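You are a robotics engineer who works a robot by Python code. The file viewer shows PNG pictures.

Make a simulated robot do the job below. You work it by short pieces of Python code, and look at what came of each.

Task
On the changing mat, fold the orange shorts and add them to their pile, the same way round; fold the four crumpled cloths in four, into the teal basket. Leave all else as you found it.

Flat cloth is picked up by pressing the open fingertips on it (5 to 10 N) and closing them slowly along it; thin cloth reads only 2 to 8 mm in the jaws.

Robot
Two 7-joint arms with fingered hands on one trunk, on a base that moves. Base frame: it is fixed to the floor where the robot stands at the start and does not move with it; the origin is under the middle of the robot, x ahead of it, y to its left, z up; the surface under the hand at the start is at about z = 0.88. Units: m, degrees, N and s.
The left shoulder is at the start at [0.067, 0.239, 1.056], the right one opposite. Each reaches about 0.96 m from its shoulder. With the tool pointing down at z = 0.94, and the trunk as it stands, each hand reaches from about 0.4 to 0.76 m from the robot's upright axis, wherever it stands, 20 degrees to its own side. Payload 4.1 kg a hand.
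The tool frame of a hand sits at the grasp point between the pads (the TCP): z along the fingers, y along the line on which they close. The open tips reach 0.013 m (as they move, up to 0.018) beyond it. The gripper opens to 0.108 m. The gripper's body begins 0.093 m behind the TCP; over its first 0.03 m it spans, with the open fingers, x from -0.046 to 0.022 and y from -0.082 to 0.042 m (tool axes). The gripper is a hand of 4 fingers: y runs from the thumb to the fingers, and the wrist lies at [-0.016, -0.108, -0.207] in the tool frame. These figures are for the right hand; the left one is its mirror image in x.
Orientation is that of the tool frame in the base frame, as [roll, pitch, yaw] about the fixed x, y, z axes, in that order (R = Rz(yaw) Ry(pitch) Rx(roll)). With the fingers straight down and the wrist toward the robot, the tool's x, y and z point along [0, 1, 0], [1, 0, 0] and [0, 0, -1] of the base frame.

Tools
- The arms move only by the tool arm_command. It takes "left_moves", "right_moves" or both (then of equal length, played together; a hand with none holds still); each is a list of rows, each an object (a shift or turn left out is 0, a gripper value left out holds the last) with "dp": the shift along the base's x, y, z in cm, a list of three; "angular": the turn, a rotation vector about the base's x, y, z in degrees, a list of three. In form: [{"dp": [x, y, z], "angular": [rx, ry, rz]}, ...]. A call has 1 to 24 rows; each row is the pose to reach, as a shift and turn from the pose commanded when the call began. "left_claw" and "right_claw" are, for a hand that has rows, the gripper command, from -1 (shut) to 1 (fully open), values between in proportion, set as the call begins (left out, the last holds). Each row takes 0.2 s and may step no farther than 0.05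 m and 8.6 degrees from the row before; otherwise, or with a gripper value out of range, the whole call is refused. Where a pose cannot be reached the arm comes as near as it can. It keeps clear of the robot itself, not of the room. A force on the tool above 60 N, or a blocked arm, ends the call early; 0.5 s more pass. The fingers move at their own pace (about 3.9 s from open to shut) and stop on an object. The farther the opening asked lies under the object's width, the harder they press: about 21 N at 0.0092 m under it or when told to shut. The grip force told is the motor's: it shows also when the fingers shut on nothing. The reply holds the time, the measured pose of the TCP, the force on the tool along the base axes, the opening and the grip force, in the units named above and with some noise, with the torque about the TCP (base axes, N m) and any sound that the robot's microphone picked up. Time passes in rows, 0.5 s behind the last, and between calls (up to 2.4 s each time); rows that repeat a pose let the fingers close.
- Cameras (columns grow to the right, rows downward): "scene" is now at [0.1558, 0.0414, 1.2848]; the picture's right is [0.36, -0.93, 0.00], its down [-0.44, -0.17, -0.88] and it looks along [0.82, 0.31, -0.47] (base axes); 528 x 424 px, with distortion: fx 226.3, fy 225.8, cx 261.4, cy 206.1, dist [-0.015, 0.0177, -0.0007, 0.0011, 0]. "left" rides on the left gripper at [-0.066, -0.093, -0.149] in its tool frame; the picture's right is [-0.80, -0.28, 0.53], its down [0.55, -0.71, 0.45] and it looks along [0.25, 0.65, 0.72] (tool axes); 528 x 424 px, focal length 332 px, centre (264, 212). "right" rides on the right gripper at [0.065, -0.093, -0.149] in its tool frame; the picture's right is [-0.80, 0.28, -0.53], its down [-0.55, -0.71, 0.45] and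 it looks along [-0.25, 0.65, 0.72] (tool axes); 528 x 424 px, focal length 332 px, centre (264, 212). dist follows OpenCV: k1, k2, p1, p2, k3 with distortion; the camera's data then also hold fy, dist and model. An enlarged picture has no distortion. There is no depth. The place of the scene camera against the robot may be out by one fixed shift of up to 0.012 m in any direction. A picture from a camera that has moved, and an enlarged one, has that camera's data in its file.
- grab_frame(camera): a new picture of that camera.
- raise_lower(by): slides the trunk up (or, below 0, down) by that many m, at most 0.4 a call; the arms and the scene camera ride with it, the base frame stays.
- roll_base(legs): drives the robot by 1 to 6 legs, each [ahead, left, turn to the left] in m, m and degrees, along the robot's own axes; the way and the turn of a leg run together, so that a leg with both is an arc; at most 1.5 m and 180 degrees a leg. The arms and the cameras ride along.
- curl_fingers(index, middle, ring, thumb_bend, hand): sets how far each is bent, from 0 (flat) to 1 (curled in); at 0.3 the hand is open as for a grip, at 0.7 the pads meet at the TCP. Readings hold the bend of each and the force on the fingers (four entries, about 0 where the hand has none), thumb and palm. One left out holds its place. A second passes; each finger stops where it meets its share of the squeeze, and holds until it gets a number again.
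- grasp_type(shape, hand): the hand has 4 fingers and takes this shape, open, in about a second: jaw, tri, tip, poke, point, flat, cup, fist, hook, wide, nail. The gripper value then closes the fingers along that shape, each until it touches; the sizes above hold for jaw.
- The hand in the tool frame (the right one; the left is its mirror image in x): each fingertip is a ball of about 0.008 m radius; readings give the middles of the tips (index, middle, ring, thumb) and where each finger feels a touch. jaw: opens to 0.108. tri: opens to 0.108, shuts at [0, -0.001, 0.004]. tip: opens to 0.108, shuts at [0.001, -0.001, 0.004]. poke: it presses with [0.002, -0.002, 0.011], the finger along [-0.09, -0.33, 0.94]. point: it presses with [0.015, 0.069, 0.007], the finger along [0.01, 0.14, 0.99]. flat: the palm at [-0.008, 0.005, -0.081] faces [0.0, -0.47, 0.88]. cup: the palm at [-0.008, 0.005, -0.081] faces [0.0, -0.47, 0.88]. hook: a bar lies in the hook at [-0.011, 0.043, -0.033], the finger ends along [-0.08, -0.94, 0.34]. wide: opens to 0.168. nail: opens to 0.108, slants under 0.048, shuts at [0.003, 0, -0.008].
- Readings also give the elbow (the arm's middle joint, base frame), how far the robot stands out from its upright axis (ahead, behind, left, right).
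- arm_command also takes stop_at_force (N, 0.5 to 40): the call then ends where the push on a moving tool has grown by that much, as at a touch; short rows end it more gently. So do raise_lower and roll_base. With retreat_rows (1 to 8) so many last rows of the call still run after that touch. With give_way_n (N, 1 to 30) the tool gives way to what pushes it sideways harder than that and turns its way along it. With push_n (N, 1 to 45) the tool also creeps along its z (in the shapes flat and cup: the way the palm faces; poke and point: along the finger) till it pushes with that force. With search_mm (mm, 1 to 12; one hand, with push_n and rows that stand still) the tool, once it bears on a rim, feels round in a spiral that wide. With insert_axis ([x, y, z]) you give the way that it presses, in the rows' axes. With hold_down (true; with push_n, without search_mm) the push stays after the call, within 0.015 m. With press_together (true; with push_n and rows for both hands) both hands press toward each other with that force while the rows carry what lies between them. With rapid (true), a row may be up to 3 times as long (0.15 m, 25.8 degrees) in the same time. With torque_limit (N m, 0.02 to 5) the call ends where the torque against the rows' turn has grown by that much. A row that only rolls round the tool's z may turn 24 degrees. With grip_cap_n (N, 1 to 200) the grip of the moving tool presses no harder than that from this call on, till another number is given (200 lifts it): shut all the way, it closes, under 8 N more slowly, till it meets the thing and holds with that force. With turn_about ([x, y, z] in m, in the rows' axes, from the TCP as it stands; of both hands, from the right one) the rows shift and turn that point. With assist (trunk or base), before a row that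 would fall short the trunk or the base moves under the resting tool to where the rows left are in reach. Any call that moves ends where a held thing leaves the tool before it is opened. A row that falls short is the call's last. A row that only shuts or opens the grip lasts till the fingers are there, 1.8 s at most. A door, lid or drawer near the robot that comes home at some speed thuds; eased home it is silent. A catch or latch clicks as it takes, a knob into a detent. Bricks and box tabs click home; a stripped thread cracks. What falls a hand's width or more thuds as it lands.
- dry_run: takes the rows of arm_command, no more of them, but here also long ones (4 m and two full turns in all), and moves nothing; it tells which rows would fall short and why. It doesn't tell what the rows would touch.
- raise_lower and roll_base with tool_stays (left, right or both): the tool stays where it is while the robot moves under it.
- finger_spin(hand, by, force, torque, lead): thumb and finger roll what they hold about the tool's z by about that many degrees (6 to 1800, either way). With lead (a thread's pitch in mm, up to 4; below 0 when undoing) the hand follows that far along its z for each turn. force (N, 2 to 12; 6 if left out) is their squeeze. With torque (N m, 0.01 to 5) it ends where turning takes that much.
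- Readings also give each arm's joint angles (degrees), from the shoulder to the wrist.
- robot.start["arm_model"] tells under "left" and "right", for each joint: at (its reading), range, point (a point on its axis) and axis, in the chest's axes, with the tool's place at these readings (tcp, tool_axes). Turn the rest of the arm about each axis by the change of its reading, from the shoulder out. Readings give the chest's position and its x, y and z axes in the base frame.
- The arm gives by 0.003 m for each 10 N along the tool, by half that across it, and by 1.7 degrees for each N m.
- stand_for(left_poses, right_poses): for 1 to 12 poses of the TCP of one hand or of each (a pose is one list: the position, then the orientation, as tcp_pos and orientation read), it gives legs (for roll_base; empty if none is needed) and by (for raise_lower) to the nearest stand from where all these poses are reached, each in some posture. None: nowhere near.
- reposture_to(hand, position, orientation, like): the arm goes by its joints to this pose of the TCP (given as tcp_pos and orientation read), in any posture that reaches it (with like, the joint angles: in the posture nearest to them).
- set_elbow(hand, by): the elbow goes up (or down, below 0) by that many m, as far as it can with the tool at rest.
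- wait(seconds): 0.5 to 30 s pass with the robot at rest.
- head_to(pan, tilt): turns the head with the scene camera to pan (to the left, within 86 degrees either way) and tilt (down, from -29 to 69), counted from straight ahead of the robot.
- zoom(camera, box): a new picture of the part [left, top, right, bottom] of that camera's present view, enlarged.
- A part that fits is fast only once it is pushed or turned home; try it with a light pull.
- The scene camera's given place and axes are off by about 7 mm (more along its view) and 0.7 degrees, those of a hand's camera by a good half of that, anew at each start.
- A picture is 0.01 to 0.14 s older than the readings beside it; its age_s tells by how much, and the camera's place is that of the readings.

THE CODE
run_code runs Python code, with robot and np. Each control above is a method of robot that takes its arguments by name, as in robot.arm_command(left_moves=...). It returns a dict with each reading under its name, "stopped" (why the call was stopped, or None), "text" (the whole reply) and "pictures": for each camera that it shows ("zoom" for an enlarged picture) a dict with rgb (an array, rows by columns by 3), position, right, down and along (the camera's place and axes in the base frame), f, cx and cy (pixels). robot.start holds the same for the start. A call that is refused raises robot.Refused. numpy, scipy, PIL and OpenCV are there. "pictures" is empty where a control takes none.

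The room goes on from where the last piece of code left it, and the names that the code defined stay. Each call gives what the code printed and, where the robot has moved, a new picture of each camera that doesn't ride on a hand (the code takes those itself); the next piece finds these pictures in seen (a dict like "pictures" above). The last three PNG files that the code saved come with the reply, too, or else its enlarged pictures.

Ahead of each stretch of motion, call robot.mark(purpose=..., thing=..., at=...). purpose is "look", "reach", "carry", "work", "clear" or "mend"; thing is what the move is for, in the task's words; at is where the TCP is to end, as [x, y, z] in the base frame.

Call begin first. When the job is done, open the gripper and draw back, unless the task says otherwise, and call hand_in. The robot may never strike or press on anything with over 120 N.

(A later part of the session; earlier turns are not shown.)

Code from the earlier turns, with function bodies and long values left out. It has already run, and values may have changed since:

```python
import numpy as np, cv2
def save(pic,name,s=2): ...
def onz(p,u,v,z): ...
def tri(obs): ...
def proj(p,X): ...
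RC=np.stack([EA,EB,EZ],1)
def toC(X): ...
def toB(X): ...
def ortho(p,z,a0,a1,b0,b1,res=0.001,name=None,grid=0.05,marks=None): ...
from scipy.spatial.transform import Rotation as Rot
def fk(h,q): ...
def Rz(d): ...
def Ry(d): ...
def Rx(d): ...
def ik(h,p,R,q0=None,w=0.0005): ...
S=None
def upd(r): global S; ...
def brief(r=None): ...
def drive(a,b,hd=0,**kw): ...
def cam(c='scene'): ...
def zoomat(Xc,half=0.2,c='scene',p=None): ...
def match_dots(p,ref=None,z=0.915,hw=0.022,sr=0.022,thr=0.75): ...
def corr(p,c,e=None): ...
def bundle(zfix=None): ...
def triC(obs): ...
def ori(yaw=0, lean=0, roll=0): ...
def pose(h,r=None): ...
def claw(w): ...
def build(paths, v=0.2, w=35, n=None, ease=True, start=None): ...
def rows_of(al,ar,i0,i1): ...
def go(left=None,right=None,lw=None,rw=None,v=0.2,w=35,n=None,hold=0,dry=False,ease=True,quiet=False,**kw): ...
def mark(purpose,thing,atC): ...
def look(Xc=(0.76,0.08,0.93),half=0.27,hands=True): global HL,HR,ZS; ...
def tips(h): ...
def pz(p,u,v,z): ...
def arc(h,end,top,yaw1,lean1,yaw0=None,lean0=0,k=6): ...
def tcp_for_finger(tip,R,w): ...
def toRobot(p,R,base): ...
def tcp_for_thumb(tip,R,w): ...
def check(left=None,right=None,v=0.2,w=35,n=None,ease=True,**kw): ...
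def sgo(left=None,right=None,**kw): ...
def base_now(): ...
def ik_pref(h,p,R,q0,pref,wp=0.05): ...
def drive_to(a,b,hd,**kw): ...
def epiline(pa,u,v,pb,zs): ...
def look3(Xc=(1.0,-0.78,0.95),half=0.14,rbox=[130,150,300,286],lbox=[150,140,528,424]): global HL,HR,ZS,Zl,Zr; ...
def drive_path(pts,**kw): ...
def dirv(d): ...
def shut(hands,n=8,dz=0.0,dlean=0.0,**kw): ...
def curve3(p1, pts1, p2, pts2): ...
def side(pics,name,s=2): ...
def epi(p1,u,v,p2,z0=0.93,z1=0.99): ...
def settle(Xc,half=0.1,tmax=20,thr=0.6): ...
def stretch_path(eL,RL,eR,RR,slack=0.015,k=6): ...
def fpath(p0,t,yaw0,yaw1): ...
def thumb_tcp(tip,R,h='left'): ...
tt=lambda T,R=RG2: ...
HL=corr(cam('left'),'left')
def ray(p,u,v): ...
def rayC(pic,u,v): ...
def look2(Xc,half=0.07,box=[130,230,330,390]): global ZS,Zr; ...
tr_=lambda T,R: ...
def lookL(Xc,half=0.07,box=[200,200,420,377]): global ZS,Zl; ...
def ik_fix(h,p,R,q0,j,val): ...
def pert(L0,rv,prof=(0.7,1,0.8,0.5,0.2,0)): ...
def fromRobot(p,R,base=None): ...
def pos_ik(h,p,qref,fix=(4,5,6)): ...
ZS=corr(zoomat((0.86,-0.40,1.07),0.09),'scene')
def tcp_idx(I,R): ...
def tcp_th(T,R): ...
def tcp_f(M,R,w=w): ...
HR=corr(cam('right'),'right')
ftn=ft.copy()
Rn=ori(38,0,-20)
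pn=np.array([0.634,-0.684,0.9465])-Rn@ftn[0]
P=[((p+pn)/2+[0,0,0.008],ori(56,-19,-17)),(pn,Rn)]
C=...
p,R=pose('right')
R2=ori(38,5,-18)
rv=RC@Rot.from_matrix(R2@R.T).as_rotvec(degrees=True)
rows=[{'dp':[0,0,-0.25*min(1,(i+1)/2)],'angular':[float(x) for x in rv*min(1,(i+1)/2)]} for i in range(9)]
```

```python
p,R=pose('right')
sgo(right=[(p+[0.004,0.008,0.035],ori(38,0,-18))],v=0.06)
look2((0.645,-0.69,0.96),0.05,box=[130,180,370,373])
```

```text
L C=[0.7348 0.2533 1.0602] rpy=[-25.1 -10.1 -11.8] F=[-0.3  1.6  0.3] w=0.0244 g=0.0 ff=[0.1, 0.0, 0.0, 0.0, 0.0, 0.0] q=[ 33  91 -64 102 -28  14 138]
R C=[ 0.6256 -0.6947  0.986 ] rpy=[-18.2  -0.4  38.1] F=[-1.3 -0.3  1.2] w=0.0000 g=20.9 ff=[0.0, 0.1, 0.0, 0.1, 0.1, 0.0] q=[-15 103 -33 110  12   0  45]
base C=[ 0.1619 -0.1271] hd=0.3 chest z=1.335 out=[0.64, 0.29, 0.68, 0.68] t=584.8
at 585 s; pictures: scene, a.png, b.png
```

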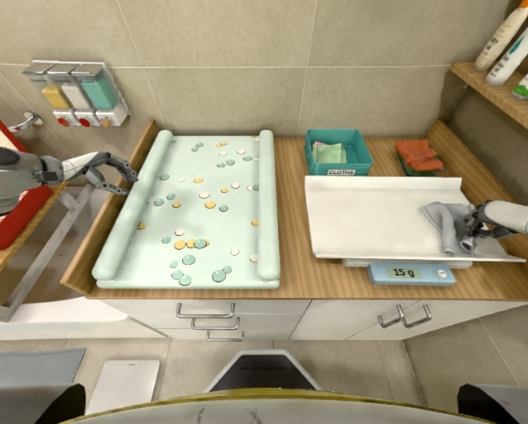

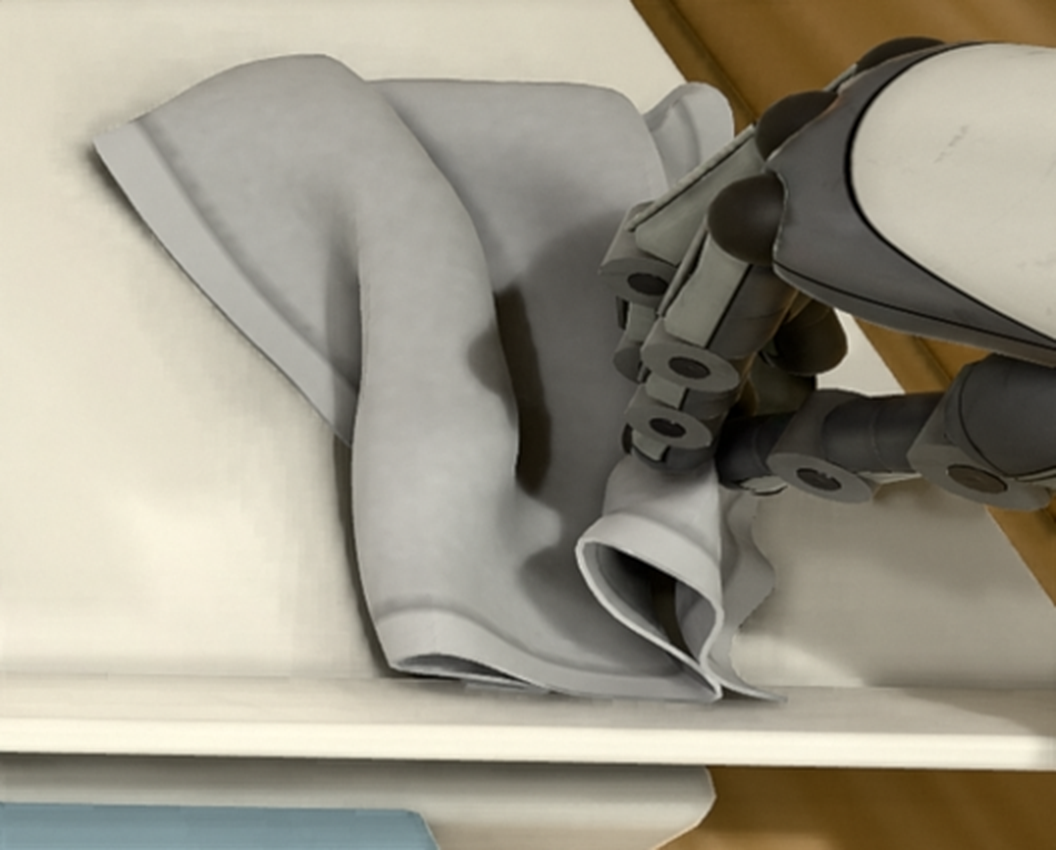

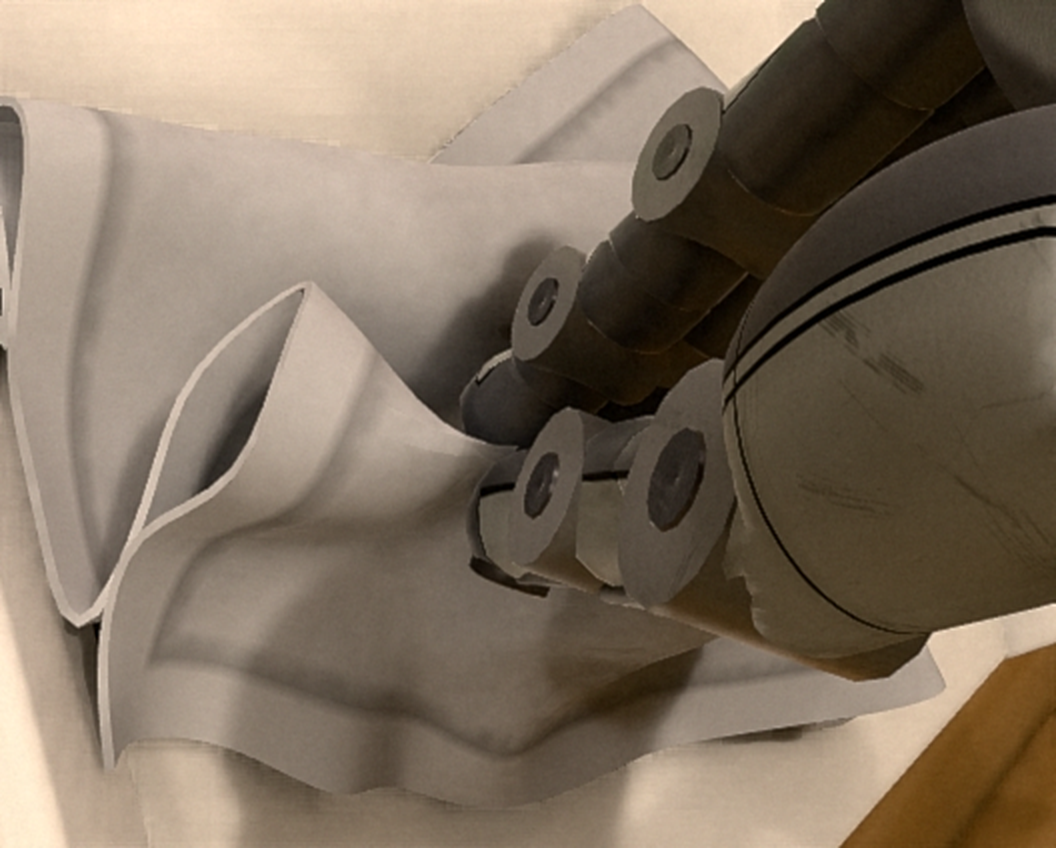

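```python
p,R=pose('right')
R_=[(p+[0.02,0.035,0.11],ori(36,-3,-18)),(np.array([0.70,-0.54,1.21]),ori(32,-3,-14)),(np.array([0.76,-0.3,1.235]),ori(24,0,-10)),(np.array([0.785,-0.06,1.22]),ori(15,0,-10)),(np.array([0.785,-0.02,1.19]),ori(12,0,-10))]
pl,Rl=pose('left')
L=[(pl,Rl),(pl+[0,-0.005,0.003],ori(-11,9,-28)),(np.array([0.732,0.21,1.08]),ori(-5,5,-42)),(np.array([0.73,0.165,1.10]),ori(0,0,-55)),(np.array([0.73,0.155,1.10]),ori(0,0,-58))]
mark('carry','grey cloth',R_[-1][0])
sgo(left=L,right=R_,v=0.15)
look((0.77,0.0,1.08),0.18)
```

```text
DRY 29 rows: right hand would fall short: row 16, 17, 18, 19, 20, 21, 22, 23, 24 (row 16: joint 1, 2 at its end (1 is at the shoulder); short by 0.007 m and 0.0 degrees; another posture of the arm reaches the last pose; with assist the robot looks for a place from which the rows are in reach)
Traceback (most recent call last):
  File "code253", line 6, in <module>
    sgo(left=L,right=R_,v=0.15)
    ~~~^^^^^^^^^^^^^^^^^^^^^^^^
  File "code43", line 11, in sgo
    if not check(left,right,**kw): raise RuntimeError('not in reach')
                                   ^^^^^^^^^^^^^^^^^^^^^^^^^^^^^^^^^^
RuntimeError: not in reach
at 585 s; pictures: scene
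```

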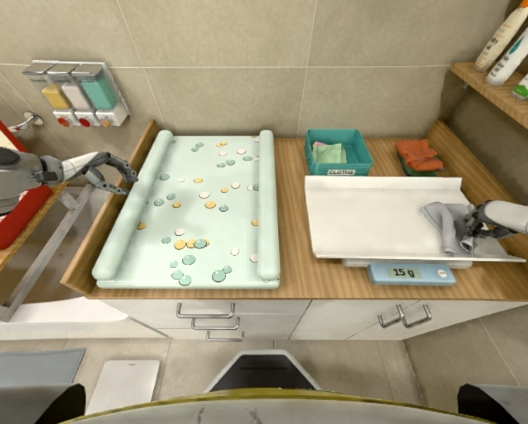

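```python
p,R=pose('right')
end=[(np.array([0.785,-0.06,1.215]),ori(15,0,-10)),(np.array([0.785,-0.02,1.19]),ori(12,0,-10))]
cands={
 'fwd':[(np.array([0.68,-0.66,1.06]),ori(36,-5,-15)),(np.array([0.75,-0.54,1.16]),ori(32,-5,-12)),(np.array([0.78,-0.3,1.22]),ori(24,0,-10))],
 'fwd lean':[(np.array([0.68,-0.66,1.06]),ori(42,-15,-12)),(np.array([0.75,-0.54,1.17]),ori(38,-15,-10)),(np.array([0.78,-0.3,1.225]),ori(26,-5,-10))],
 'left':[(np.array([0.66,-0.62,1.06]),ori(36,0,-15)),(np.array([0.72,-0.47,1.15]),ori(32,0,-12)),(np.array([0.77,-0.27,1.215]),ori(24,0,-10))],
 'roll':[(np.array([0.67,-0.64,1.07]),ori(36,0,-5)),(np.array([0.73,-0.50,1.17]),ori(32,0,0)),(np.array([0.77,-0.28,1.22]),ori(24,0,-5))],
}
for k,c in cands.items():
    print(k,check(None,c+end,v=0.15))
```

```text
fwd True
fwd lean True
left True
roll True
at 585 s; pictures: scene
```

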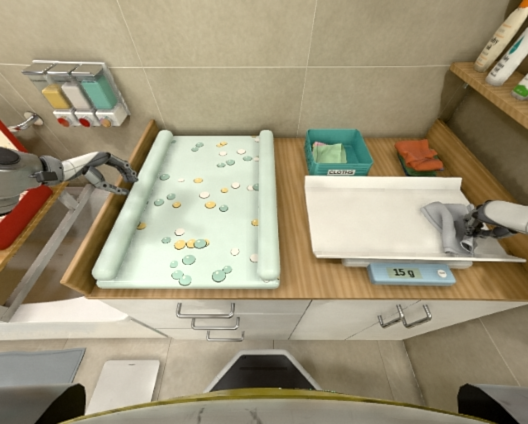

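```python
R_=[(np.array([0.66,-0.62,1.06]),ori(36,0,-15)),(np.array([0.72,-0.47,1.16]),ori(32,0,-12)),(np.array([0.77,-0.27,1.225]),ori(24,0,-10))]+end
mark('carry','grey cloth',R_[-1][0])
sgo(left=L,right=R_,v=0.15)
look((0.77,0.0,1.08),0.18)
```

```text
L C=[0.7304 0.1563 1.0997] rpy=[-58.1   0.    0. ] F=[-0.9  1.9 -0.8] w=0.0244 g=0.1 ff=[0.1, 0.1, 0.1, 0.0, 0.1, 0.0] q=[ 25  84 -53 109 -13  14 151]
R C=[ 0.7849 -0.0195  1.19  ] rpy=[-10.3   0.3  12.1] F=[-1.2  0.9  0.8] w=0.0000 g=21.4 ff=[0.0, 0.0, 0.0, 0.0, 0.0, 0.1] q=[  85   20  -67  103   49 -101   77]
base C=[ 0.1619 -0.1271] hd=0.3 chest z=1.332 out=[0.67, 0.29, 0.68, 0.32] t=592.8
at 594 s; pictures: scene, a.png, b.png, c.png
```

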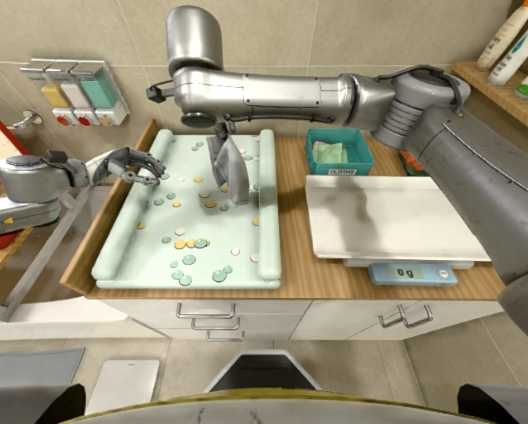

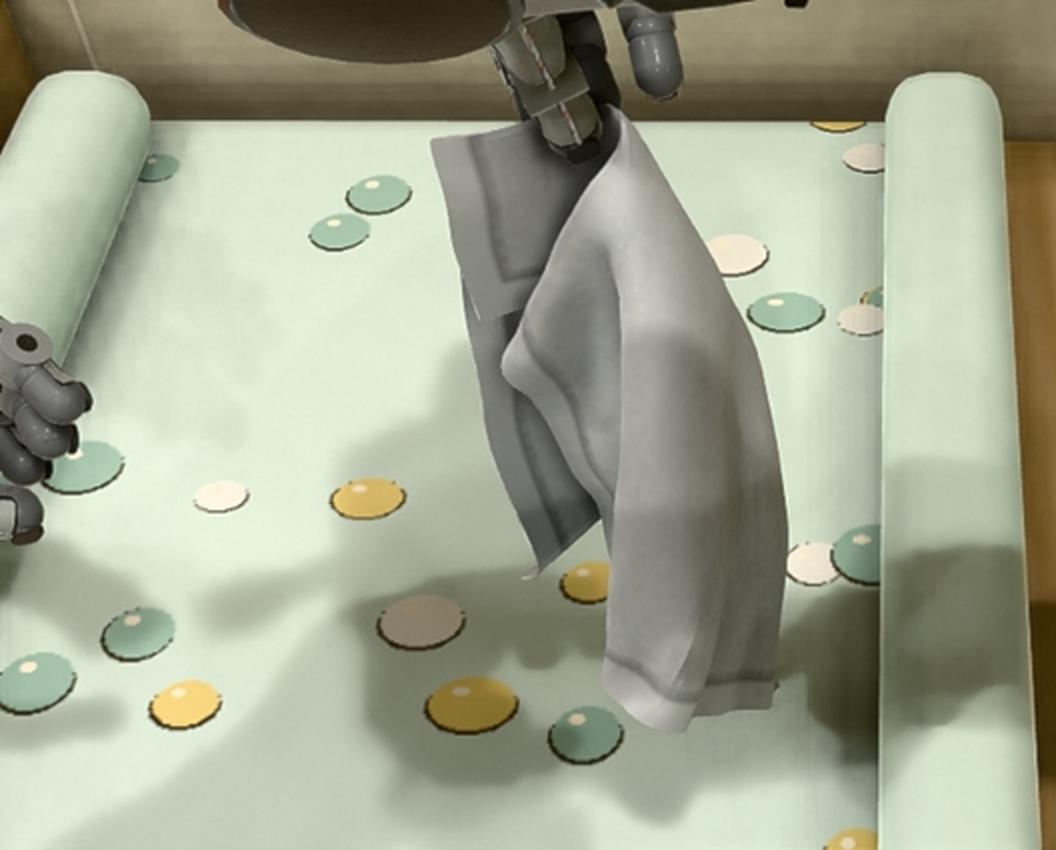

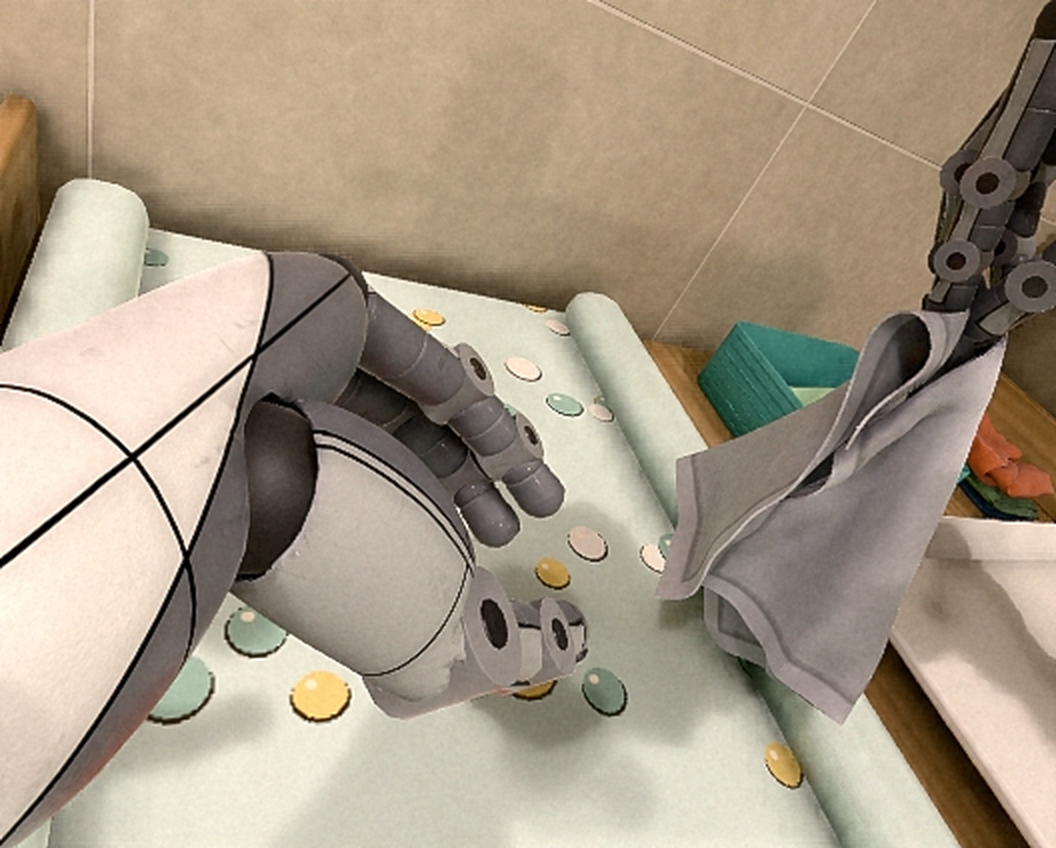

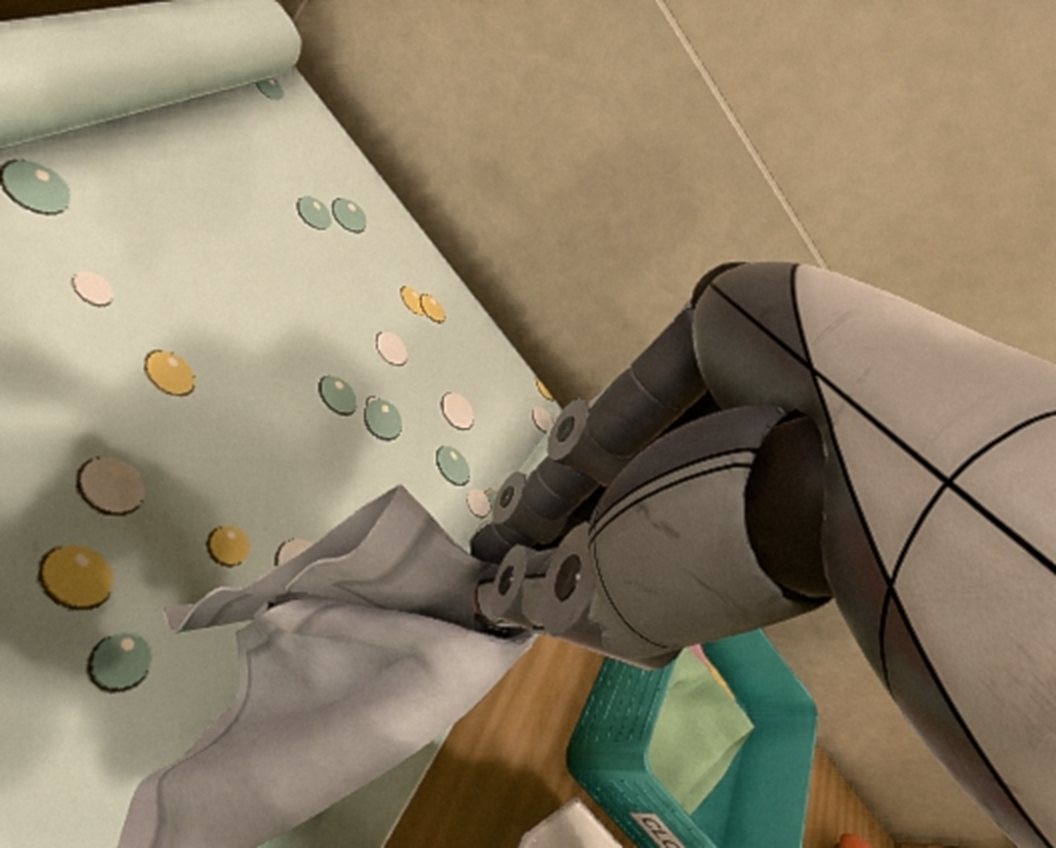

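```python
import inspect
print(pose('left'),pose('right'))
```

```text
(array([0.7304, 0.1563, 1.0997]), array([[-0.    ,  1.    , -0.    ],
       [ 0.5284,  0.    , -0.849 ],
       [-0.849 , -0.    , -0.5284]])) (array([ 0.7849, -0.0195,  1.19  ]), array([[-0.2079,  0.9776,  0.0327],
       [ 0.9617,  0.2104, -0.1759],
       [-0.1788, -0.0052, -0.9839]]))
at 594 s; pictures: none, as the robot has not moved
```

```python
look((0.785,0.0,1.07),0.15)
```

```text
at 596 s; pictures: a.png, b.png, c.png
```

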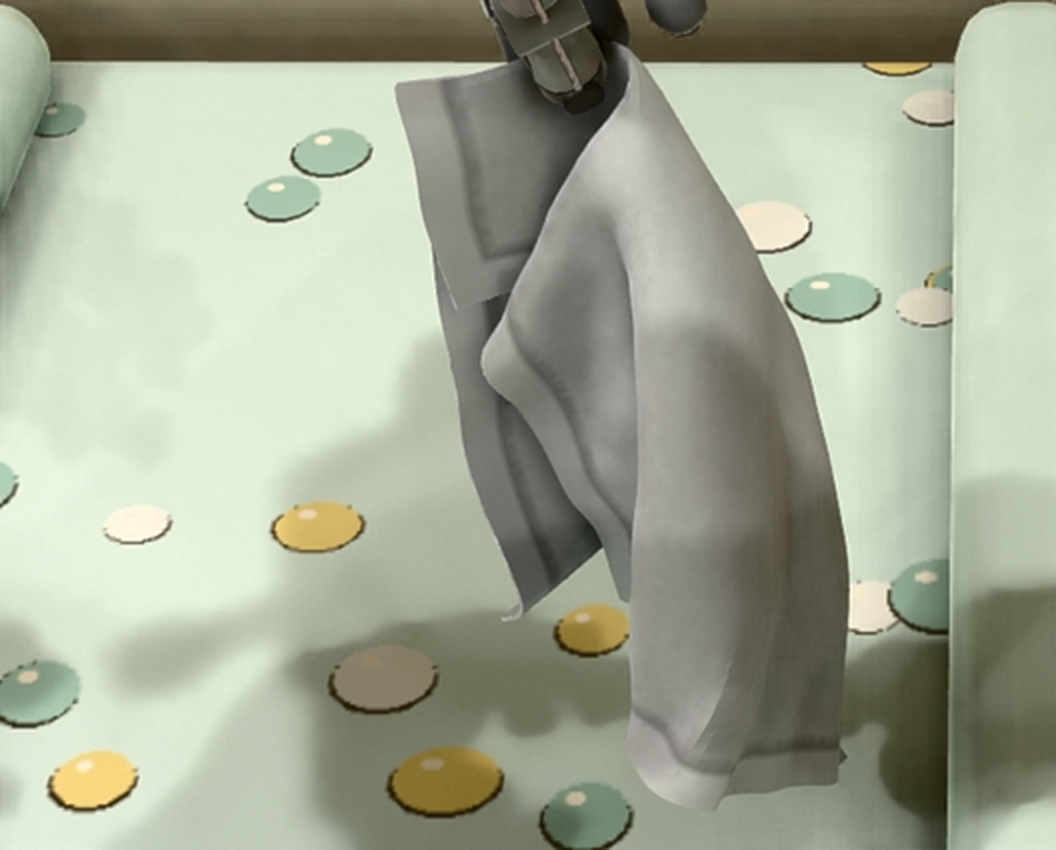

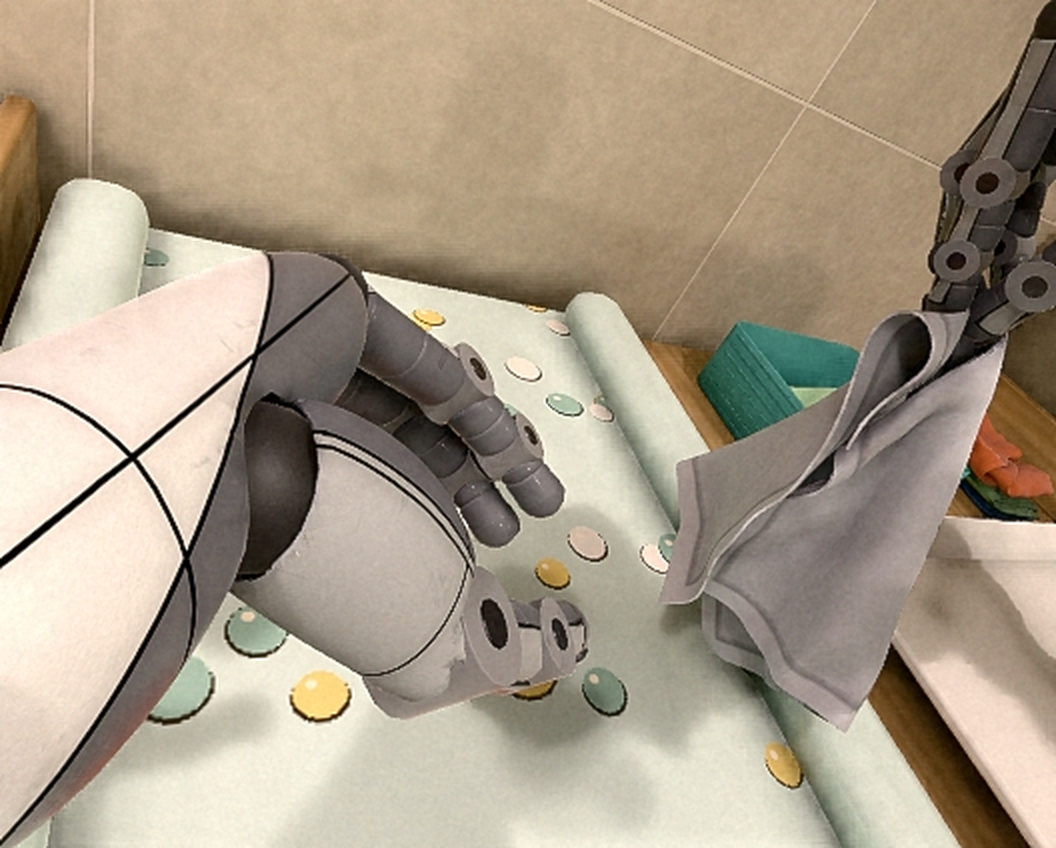

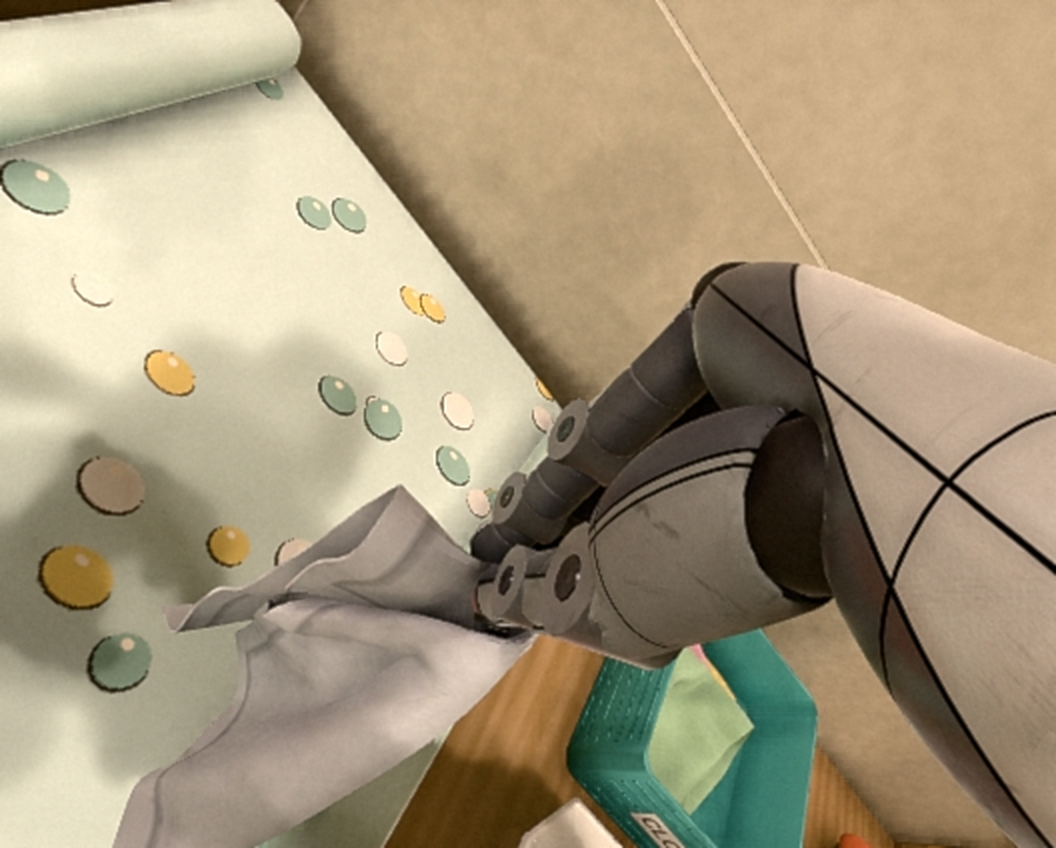

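```python
Zl=corr(robot.zoom(camera='left',box=[310,140,528,380])['pictures']['zoom'],'left');save(Zl,'b.png')
Zr=corr(robot.zoom(camera='right',box=[50,220,290,412])['pictures']['zoom'],'right');save(Zr,'c.png')
print(Zl['rgb'].shape,Zr['rgb'].shape)
print('C1',triC([(ZS,505,620),(HL,662,603),(HR,172,628)]))
print('top',triC([(ZS,398,85),(HL,915,312),(HR,400,487)]))
print(toC(ZS['position']),toC(HL['position']),toC(HR['position']))
```

```text
(424, 528, 3) (424, 528, 3)
C1 (array([0.7703, 0.0187, 1.0015]), array([0.0034, 0.0032, 0.0059]))
top (array([0.7793, 0.0204, 1.1808]), array([0.0003, 0.0004, 0.0006]))
[ 0.3017 -0.1179  1.5144] [0.6355 0.2512 1.2376] [0.6755 0.0535 1.3282]
at 596 s; pictures: b.png, c.png
```

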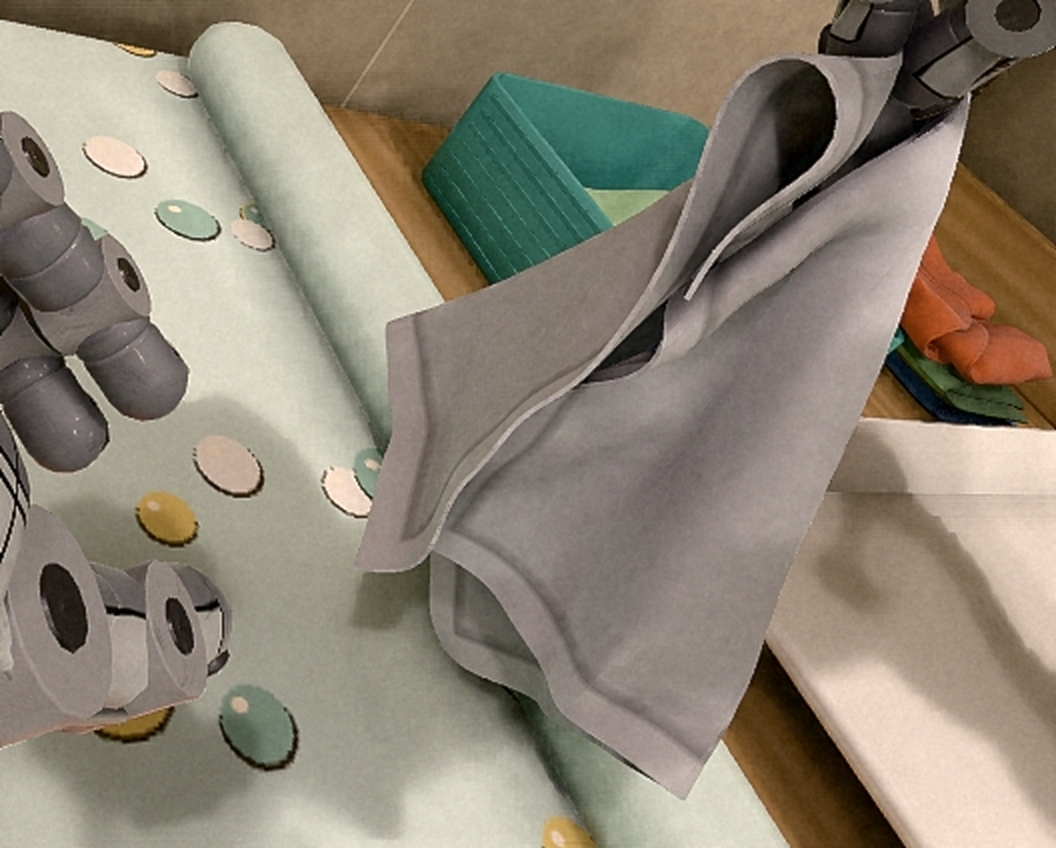

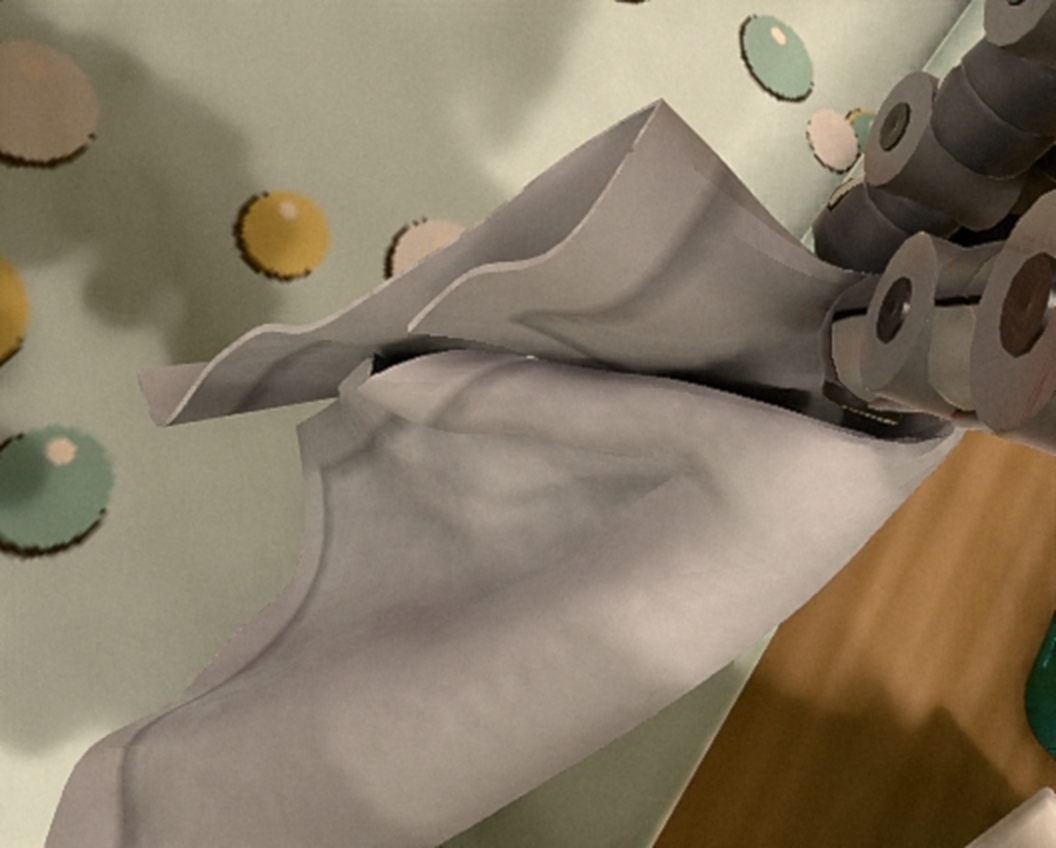

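```python
print('C1',triC([(ZS,503,619),(Zl,358,570),(Zr,138,370)]))
print('C1 SL',triC([(ZS,503,619),(Zl,358,570)]),triC([(Zr,138,370),(Zl,358,570)]))
print('C0',triC([(ZS,458,308),(Zl,688,298),(Zr,410,330)]))
print('edge C0-C1');e1=curve3(Zr,[(380,290),(320,325),(260,330),(200,375),(165,425)],Zl,[(750,70),(712,130),(685,220),(630,320),(560,390),(480,460),(435,545),(415,570),(358,570)])
e1=curve3(ZS,[(440,300),(452,390),(465,460),(490,530),(522,600)],Zl,[(750,70),(712,130),(685,220),(630,320),(560,390),(480,460),(435,545),(415,570),(358,570)])
print('edge C1-C2');e2=curve3(ZS,[(524,616),(560,583),(600,548)],Zl,[(358,570),(390,450),(388,325)])
e2=curve3(Zr,[(165,425),(250,412),(338,398)],Zl,[(358,570),(390,450),(388,325)])
print('bottom',triC([(ZS,845,757),(Zl,450,655)]),triC([(ZS,712,808),(Zl,685,798)]),triC([(ZS,632,770),(Zl,685,798)]))
```

```text
C1 (array([0.7716, 0.0227, 1.0016]), array([0.0001, 0.0001, 0.0002]))
C1 SL (array([0.7717, 0.0228, 1.0016]), array([0., 0.])) (array([0.7717, 0.0225, 1.0013]), array([0.0001, 0.0001]))
C0 (array([0.7633, 0.0133, 1.1258]), array([0.0005, 0.0007, 0.0011]))
edge C0-C1
(380, 290) [632. 317.] (array([0.7683, 0.0178, 1.1142]), array([0.0001, 0.0001]))
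(320, 325) [561. 389.] (array([0.7693, 0.0162, 1.0868]), array([0., 0.]))
(260, 330) [510. 434.] (array([0.7686, 0.0201, 1.0696]), array([0., 0.]))
(200, 375) [456. 506.] (array([0.7664, 0.0182, 1.0411]), array([0.0001, 0.0001]))
(165, 425) [415. 570.] (array([0.7649, 0.0123, 1.0119]), array([0.0001, 0.0001]))
(440, 300) [649. 285.] (array([0.7697, 0.0195, 1.1234]), array([0.0001, 0.0001]))
(452, 390) [578. 372.] (array([0.7666, 0.0207, 1.0961]), array([0.0001, 0.0001]))
(465, 460) [508. 436.] (array([0.7676, 0.0219, 1.07  ]), array([0.0001, 0.0001]))
(490, 530) [459. 499.] (array([0.7666, 0.0191, 1.0441]), array([0.0001, 0.0001]))
(522, 600) [423. 560.] (array([0.7645, 0.0139, 1.0176]), array([0., 0.]))
edge C1-C2
(524, 616) [360. 563.] (array([0.776 , 0.0176, 0.9983]), array([0., 0.]))
(560, 583) [370. 524.] (array([0.7881, 0.0081, 0.9997]), array([0.0001, 0.0001]))
(600, 548) [381. 485.] (array([ 0.8016, -0.0027,  1.0009]), array([0.0001, 0.0001]))
(165, 425) [358. 570.] (array([0.7749, 0.0104, 0.9893]), array([0.0038, 0.0038]))
(250, 412) [359. 564.] (array([ 0.7884, -0.0035,  0.9761]), array([0., 0.]))
(338, 398) [371. 523.] (array([ 0.8033, -0.0158,  0.9769]), array([0., 0.]))
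bottom (array([ 0.7794, -0.0747,  0.9267]), array([0.001, 0.001])) (array([ 0.6951, -0.0451,  1.0086]), array([0.0004, 0.0004])) (array([ 0.6924, -0.0249,  1.0257]), array([0.0022, 0.0022]))
at 596 s; pictures: none, as the robot has not moved
```

```python
near=[(700,300),(665,320),(660,355),(630,375),(585,382),(540,412),(490,460),(455,505),(432,548),(480,570),(540,640),(555,690),(620,750),(685,798)]
curve3(Zr,[(370,375),(340,392),(298,425),(303,500),(290,585),(240,645),(185,695),(90,745)],Zl,near)
print()
curve3(ZS,[(483,365),(520,410),(560,480),(600,548),(628,598),(632,770)],Zl,near)
print(tips('left'))
```

```text
(370, 375) [644. 365.] (array([0.7626, 0.0082, 1.1042]), array([0., 0.]))
(340, 392) [490. 460.] (array([ 0.7803, -0.0022,  1.043 ]), array([0., 0.]))
(298, 425) [451. 512.] (array([ 0.7793, -0.0054,  1.0185]), array([0.0001, 0.0001]))
(303, 500) [455. 559.] (array([ 0.7764, -0.0211,  0.9975]), array([0., 0.]))
(290, 585) [501. 594.] (array([ 0.7629, -0.0308,  0.9985]), array([0., 0.]))
(240, 645) [532. 631.] (array([ 0.7482, -0.0299,  1.003 ]), array([0.0001, 0.0001]))
(185, 695) [548. 668.] (array([ 0.7364, -0.0282,  1.003 ]), array([0.0001, 0.0001]))
(90, 745) [578. 711.] (array([ 0.7199, -0.0188,  1.0125]), array([0., 0.]))

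(483, 365) [659. 356.] (array([0.7611, 0.0097, 1.1094]), array([0., 0.]))
(520, 410) [575. 389.] (array([0.7726, 0.0055, 1.0835]), array([0., 0.]))
(560, 480) [505. 445.] (array([ 0.7788, -0.0001,  1.0516]), array([0., 0.]))
(600, 548) [460. 499.] (array([ 0.7814, -0.0075,  1.0219]), array([0.0001, 0.0001]))
(628, 598) [436. 541.] (array([ 0.7808, -0.0133,  1.0011]), array([0., 0.]))
(632, 770) [643. 767.] (array([ 0.7014, -0.0239,  1.018 ]), array([0.0001, 0.0001]))
[[0.7495 0.149  1.1042]
 [0.7512 0.157  1.0884]
 [0.7514 0.171  1.0759]
 [0.7097 0.1541 1.0974]]
at 596 s; pictures: none, as the robot has not moved
```

```python
Z2=corr(zoomat((0.772,0.008,1.02),0.045),'scene');save(Z2,'a.png')
Zl2=corr(robot.zoom(camera='left',box=[305,240,405,320])['pictures']['zoom'],'left');save(Zl2,'b.png')
Zr2=corr(robot.zoom(camera='right',box=[70,270,170,350])['pictures']['zoom'],'right');save(Zr2,'c.png')
```

```text
at 596 s; pictures: a.png, b.png, c.png
```

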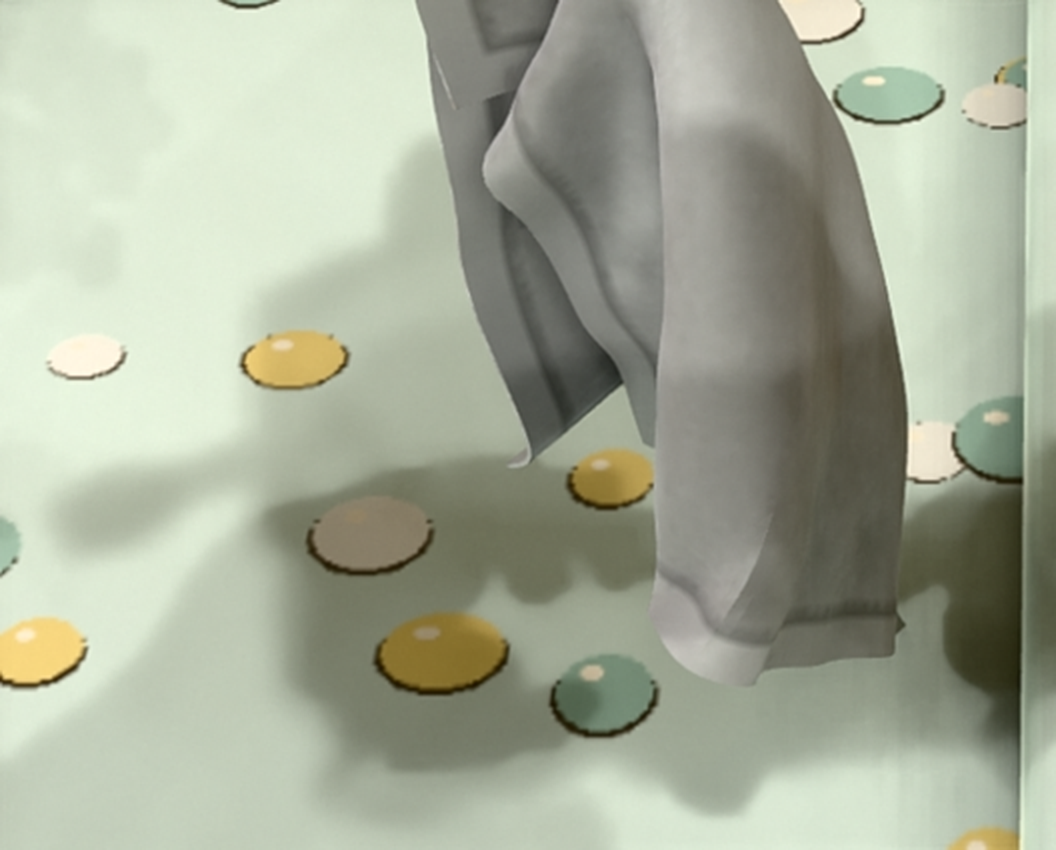

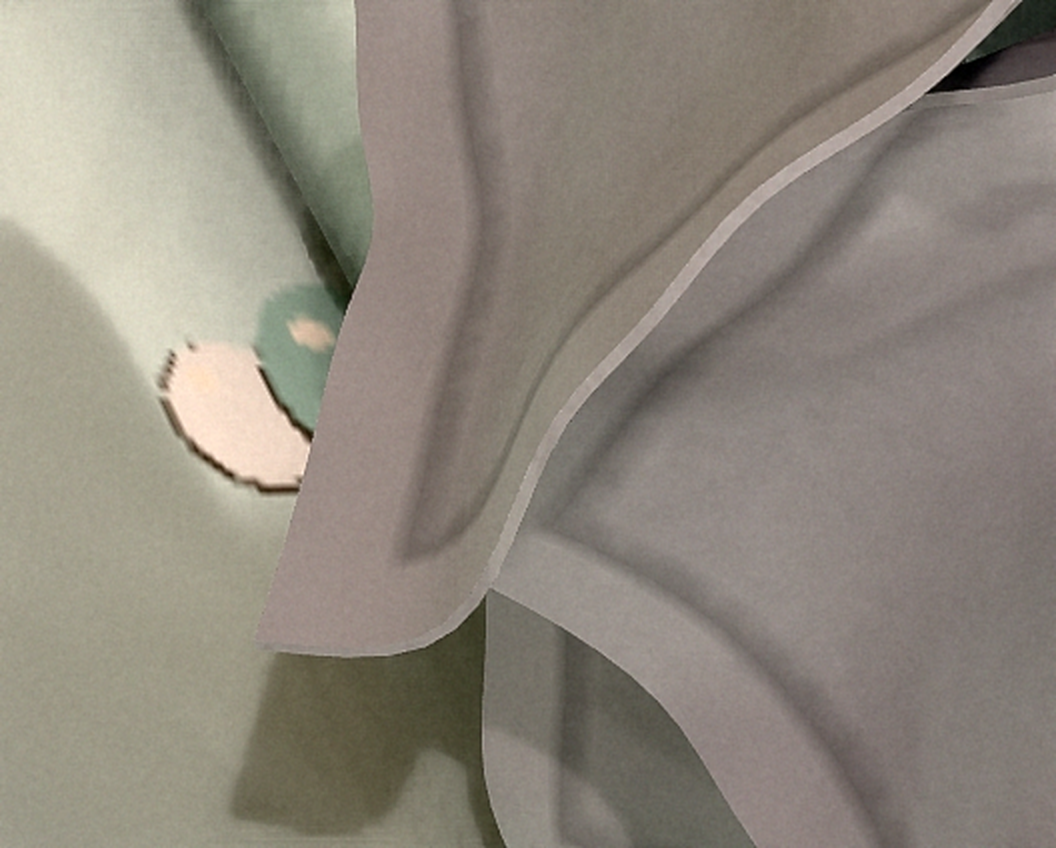

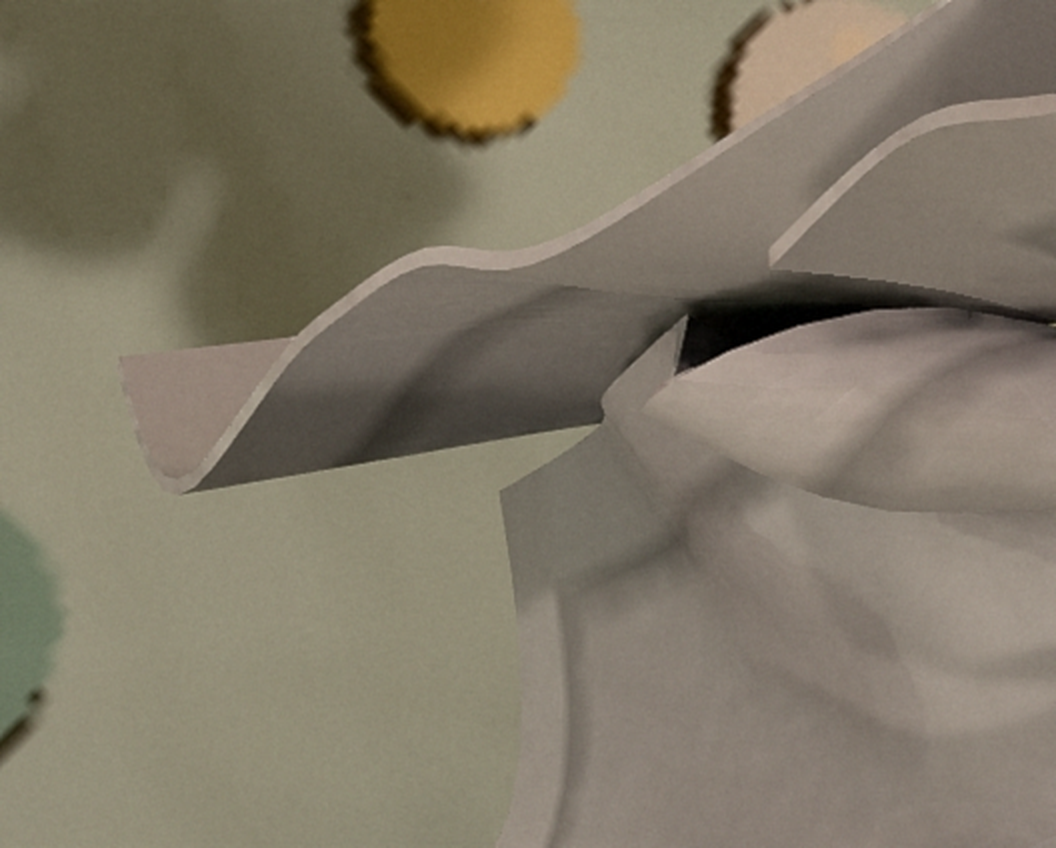

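```python
hem=[(405,562),(460,530),(495,480),(540,380),(580,320),(680,230),(790,125)]
curve3(Zr2,[(358,458),(420,360),(480,315),(560,290)],Zl2,hem)
curve3(Z2,[(566,425),(548,385),(522,320)],Zl2,hem)
print('bottom edge')
curve3(Zr2,[(120,357),(200,347),(295,336)],Zl2,[(255,640),(310,450),(372,240),(355,0)])
print('side edge')
curve3(Zr2,[(150,455),(180,490),(230,430),(290,345),(430,255)],Zl2,[(255,640),(350,657),(440,640),(490,590),(530,480),(570,400),(660,310),(760,195)])
print(triC([(Zr2,500,492),(Zl2,488,590),(Z2,652,445)]))
```

```text
(358, 458) [405. 562.] (array([0.7784, 0.0031, 1.0043]), array([0.0007, 0.0007]))
(420, 360) [524. 415.] (array([0.7772, 0.0093, 1.0323]), array([0., 0.]))
(480, 315) [570. 335.] (array([0.7791, 0.01  , 1.0423]), array([0., 0.]))
(560, 290) [676. 234.] (array([0.7786, 0.0095, 1.0581]), array([0., 0.]))
(566, 425) [435. 545.] (array([0.7759, 0.0069, 1.0125]), array([0., 0.]))
(548, 385) [504. 459.] (array([0.7755, 0.0093, 1.0275]), array([0., 0.]))
(522, 320) [589. 312.] (array([0.7775, 0.0129, 1.048 ]), array([0., 0.]))
bottom edge
(120, 357) [255. 640.] (array([0.7727, 0.0227, 1.0003]), array([0.0008, 0.0008]))
(200, 347) [262. 617.] (array([0.7774, 0.0182, 0.9979]), array([0., 0.]))
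(295, 336) [277. 564.] (array([0.7832, 0.0134, 0.9982]), array([0., 0.]))
side edge
(150, 455) [422. 643.] (array([0.7643, 0.0165, 1.0141]), array([0., 0.]))
(180, 490) [439. 640.] (array([0.7648, 0.0128, 1.0127]), array([0.0005, 0.0005]))
(230, 430) [311. 650.] (array([0.7753, 0.011 , 0.9948]), array([0., 0.]))
(290, 345) [551. 439.] (array([0.7684, 0.0184, 1.0414]), array([0., 0.]))
(430, 255) [734. 225.] (array([0.7691, 0.0199, 1.0715]), array([0., 0.]))
(array([ 0.7825, -0.0115,  0.9983]), array([0.0039, 0.0034, 0.0012]))
at 596 s; pictures: none, as the robot has not moved
```

```python
az=-47
RLg=ori(az+90,0,-68)
u=np.array([np.cos(np.radians(az)),np.sin(np.radians(az)),0]);nn=np.array([-u[1],u[0],0])
P=np.array([0.7795,0.0035,1.018])
G=P-0.004*RLg[:,2]+0.003*nn
pre=G-0.042*u+[0,0,0.008]
Lp=[(np.array([0.728,0.095,1.062]),ori(24,0,-64)),(pre,RLg)]
print(G,pre,check(Lp+[(G,RLg)],None))
```

```text
[0.7792 0.0083 1.0195] [0.7505 0.039  1.0275] True
at 596 s; pictures: scene
```

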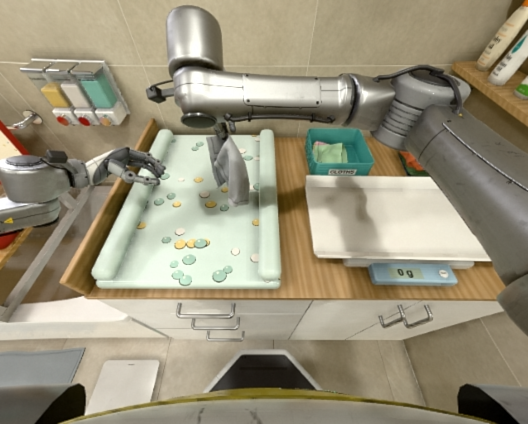

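```python
mark('reach','grey cloth',G)
sgo(left=Lp,v=0.14,w=35)
print(tips('left'))
ZS=corr(zoomat((0.772,0.008,1.02),0.06),'scene');save(ZS,'a.png')
Zl=corr(robot.zoom(camera='left',box=[200,200,420,377])['pictures']['zoom'],'left');save(Zl,'b.png')
Zr=corr(robot.zoom(camera='right',box=[20,240,200,385])['pictures']['zoom'],'right');save(Zr,'c.png')
```

```text
L C=[0.7502 0.0398 1.028 ] rpy=[-67.9   0.   43. ] F=[-1.2  0.7  0.2] w=0.0244 g=0.1 ff=[0.0, 0.1, 0.0, 0.1, 0.0, 0.1] q=[ 10  44 -47 121 -30 -51 150]
R C=[ 0.7849 -0.0193  1.19  ] rpy=[-10.3   0.3  12.1] F=[-1.1  0.8  1.4] w=0.0000 g=21.4 ff=[0.1, 0.1, 0.2, 0.0, 0.1, 0.0] q=[  85   20  -68  103   49 -100   77]
base C=[ 0.1619 -0.1271] hd=0.3 chest z=1.334 out=[0.67, 0.29, 0.57, 0.32] t=597.8
[[0.7685 0.0481 1.0337]
 [0.7659 0.0528 1.0176]
 [0.7584 0.0618 1.002 ]
 [0.7368 0.0238 1.0261]]
at 599 s; pictures: scene, a.png, b.png, c.png
```

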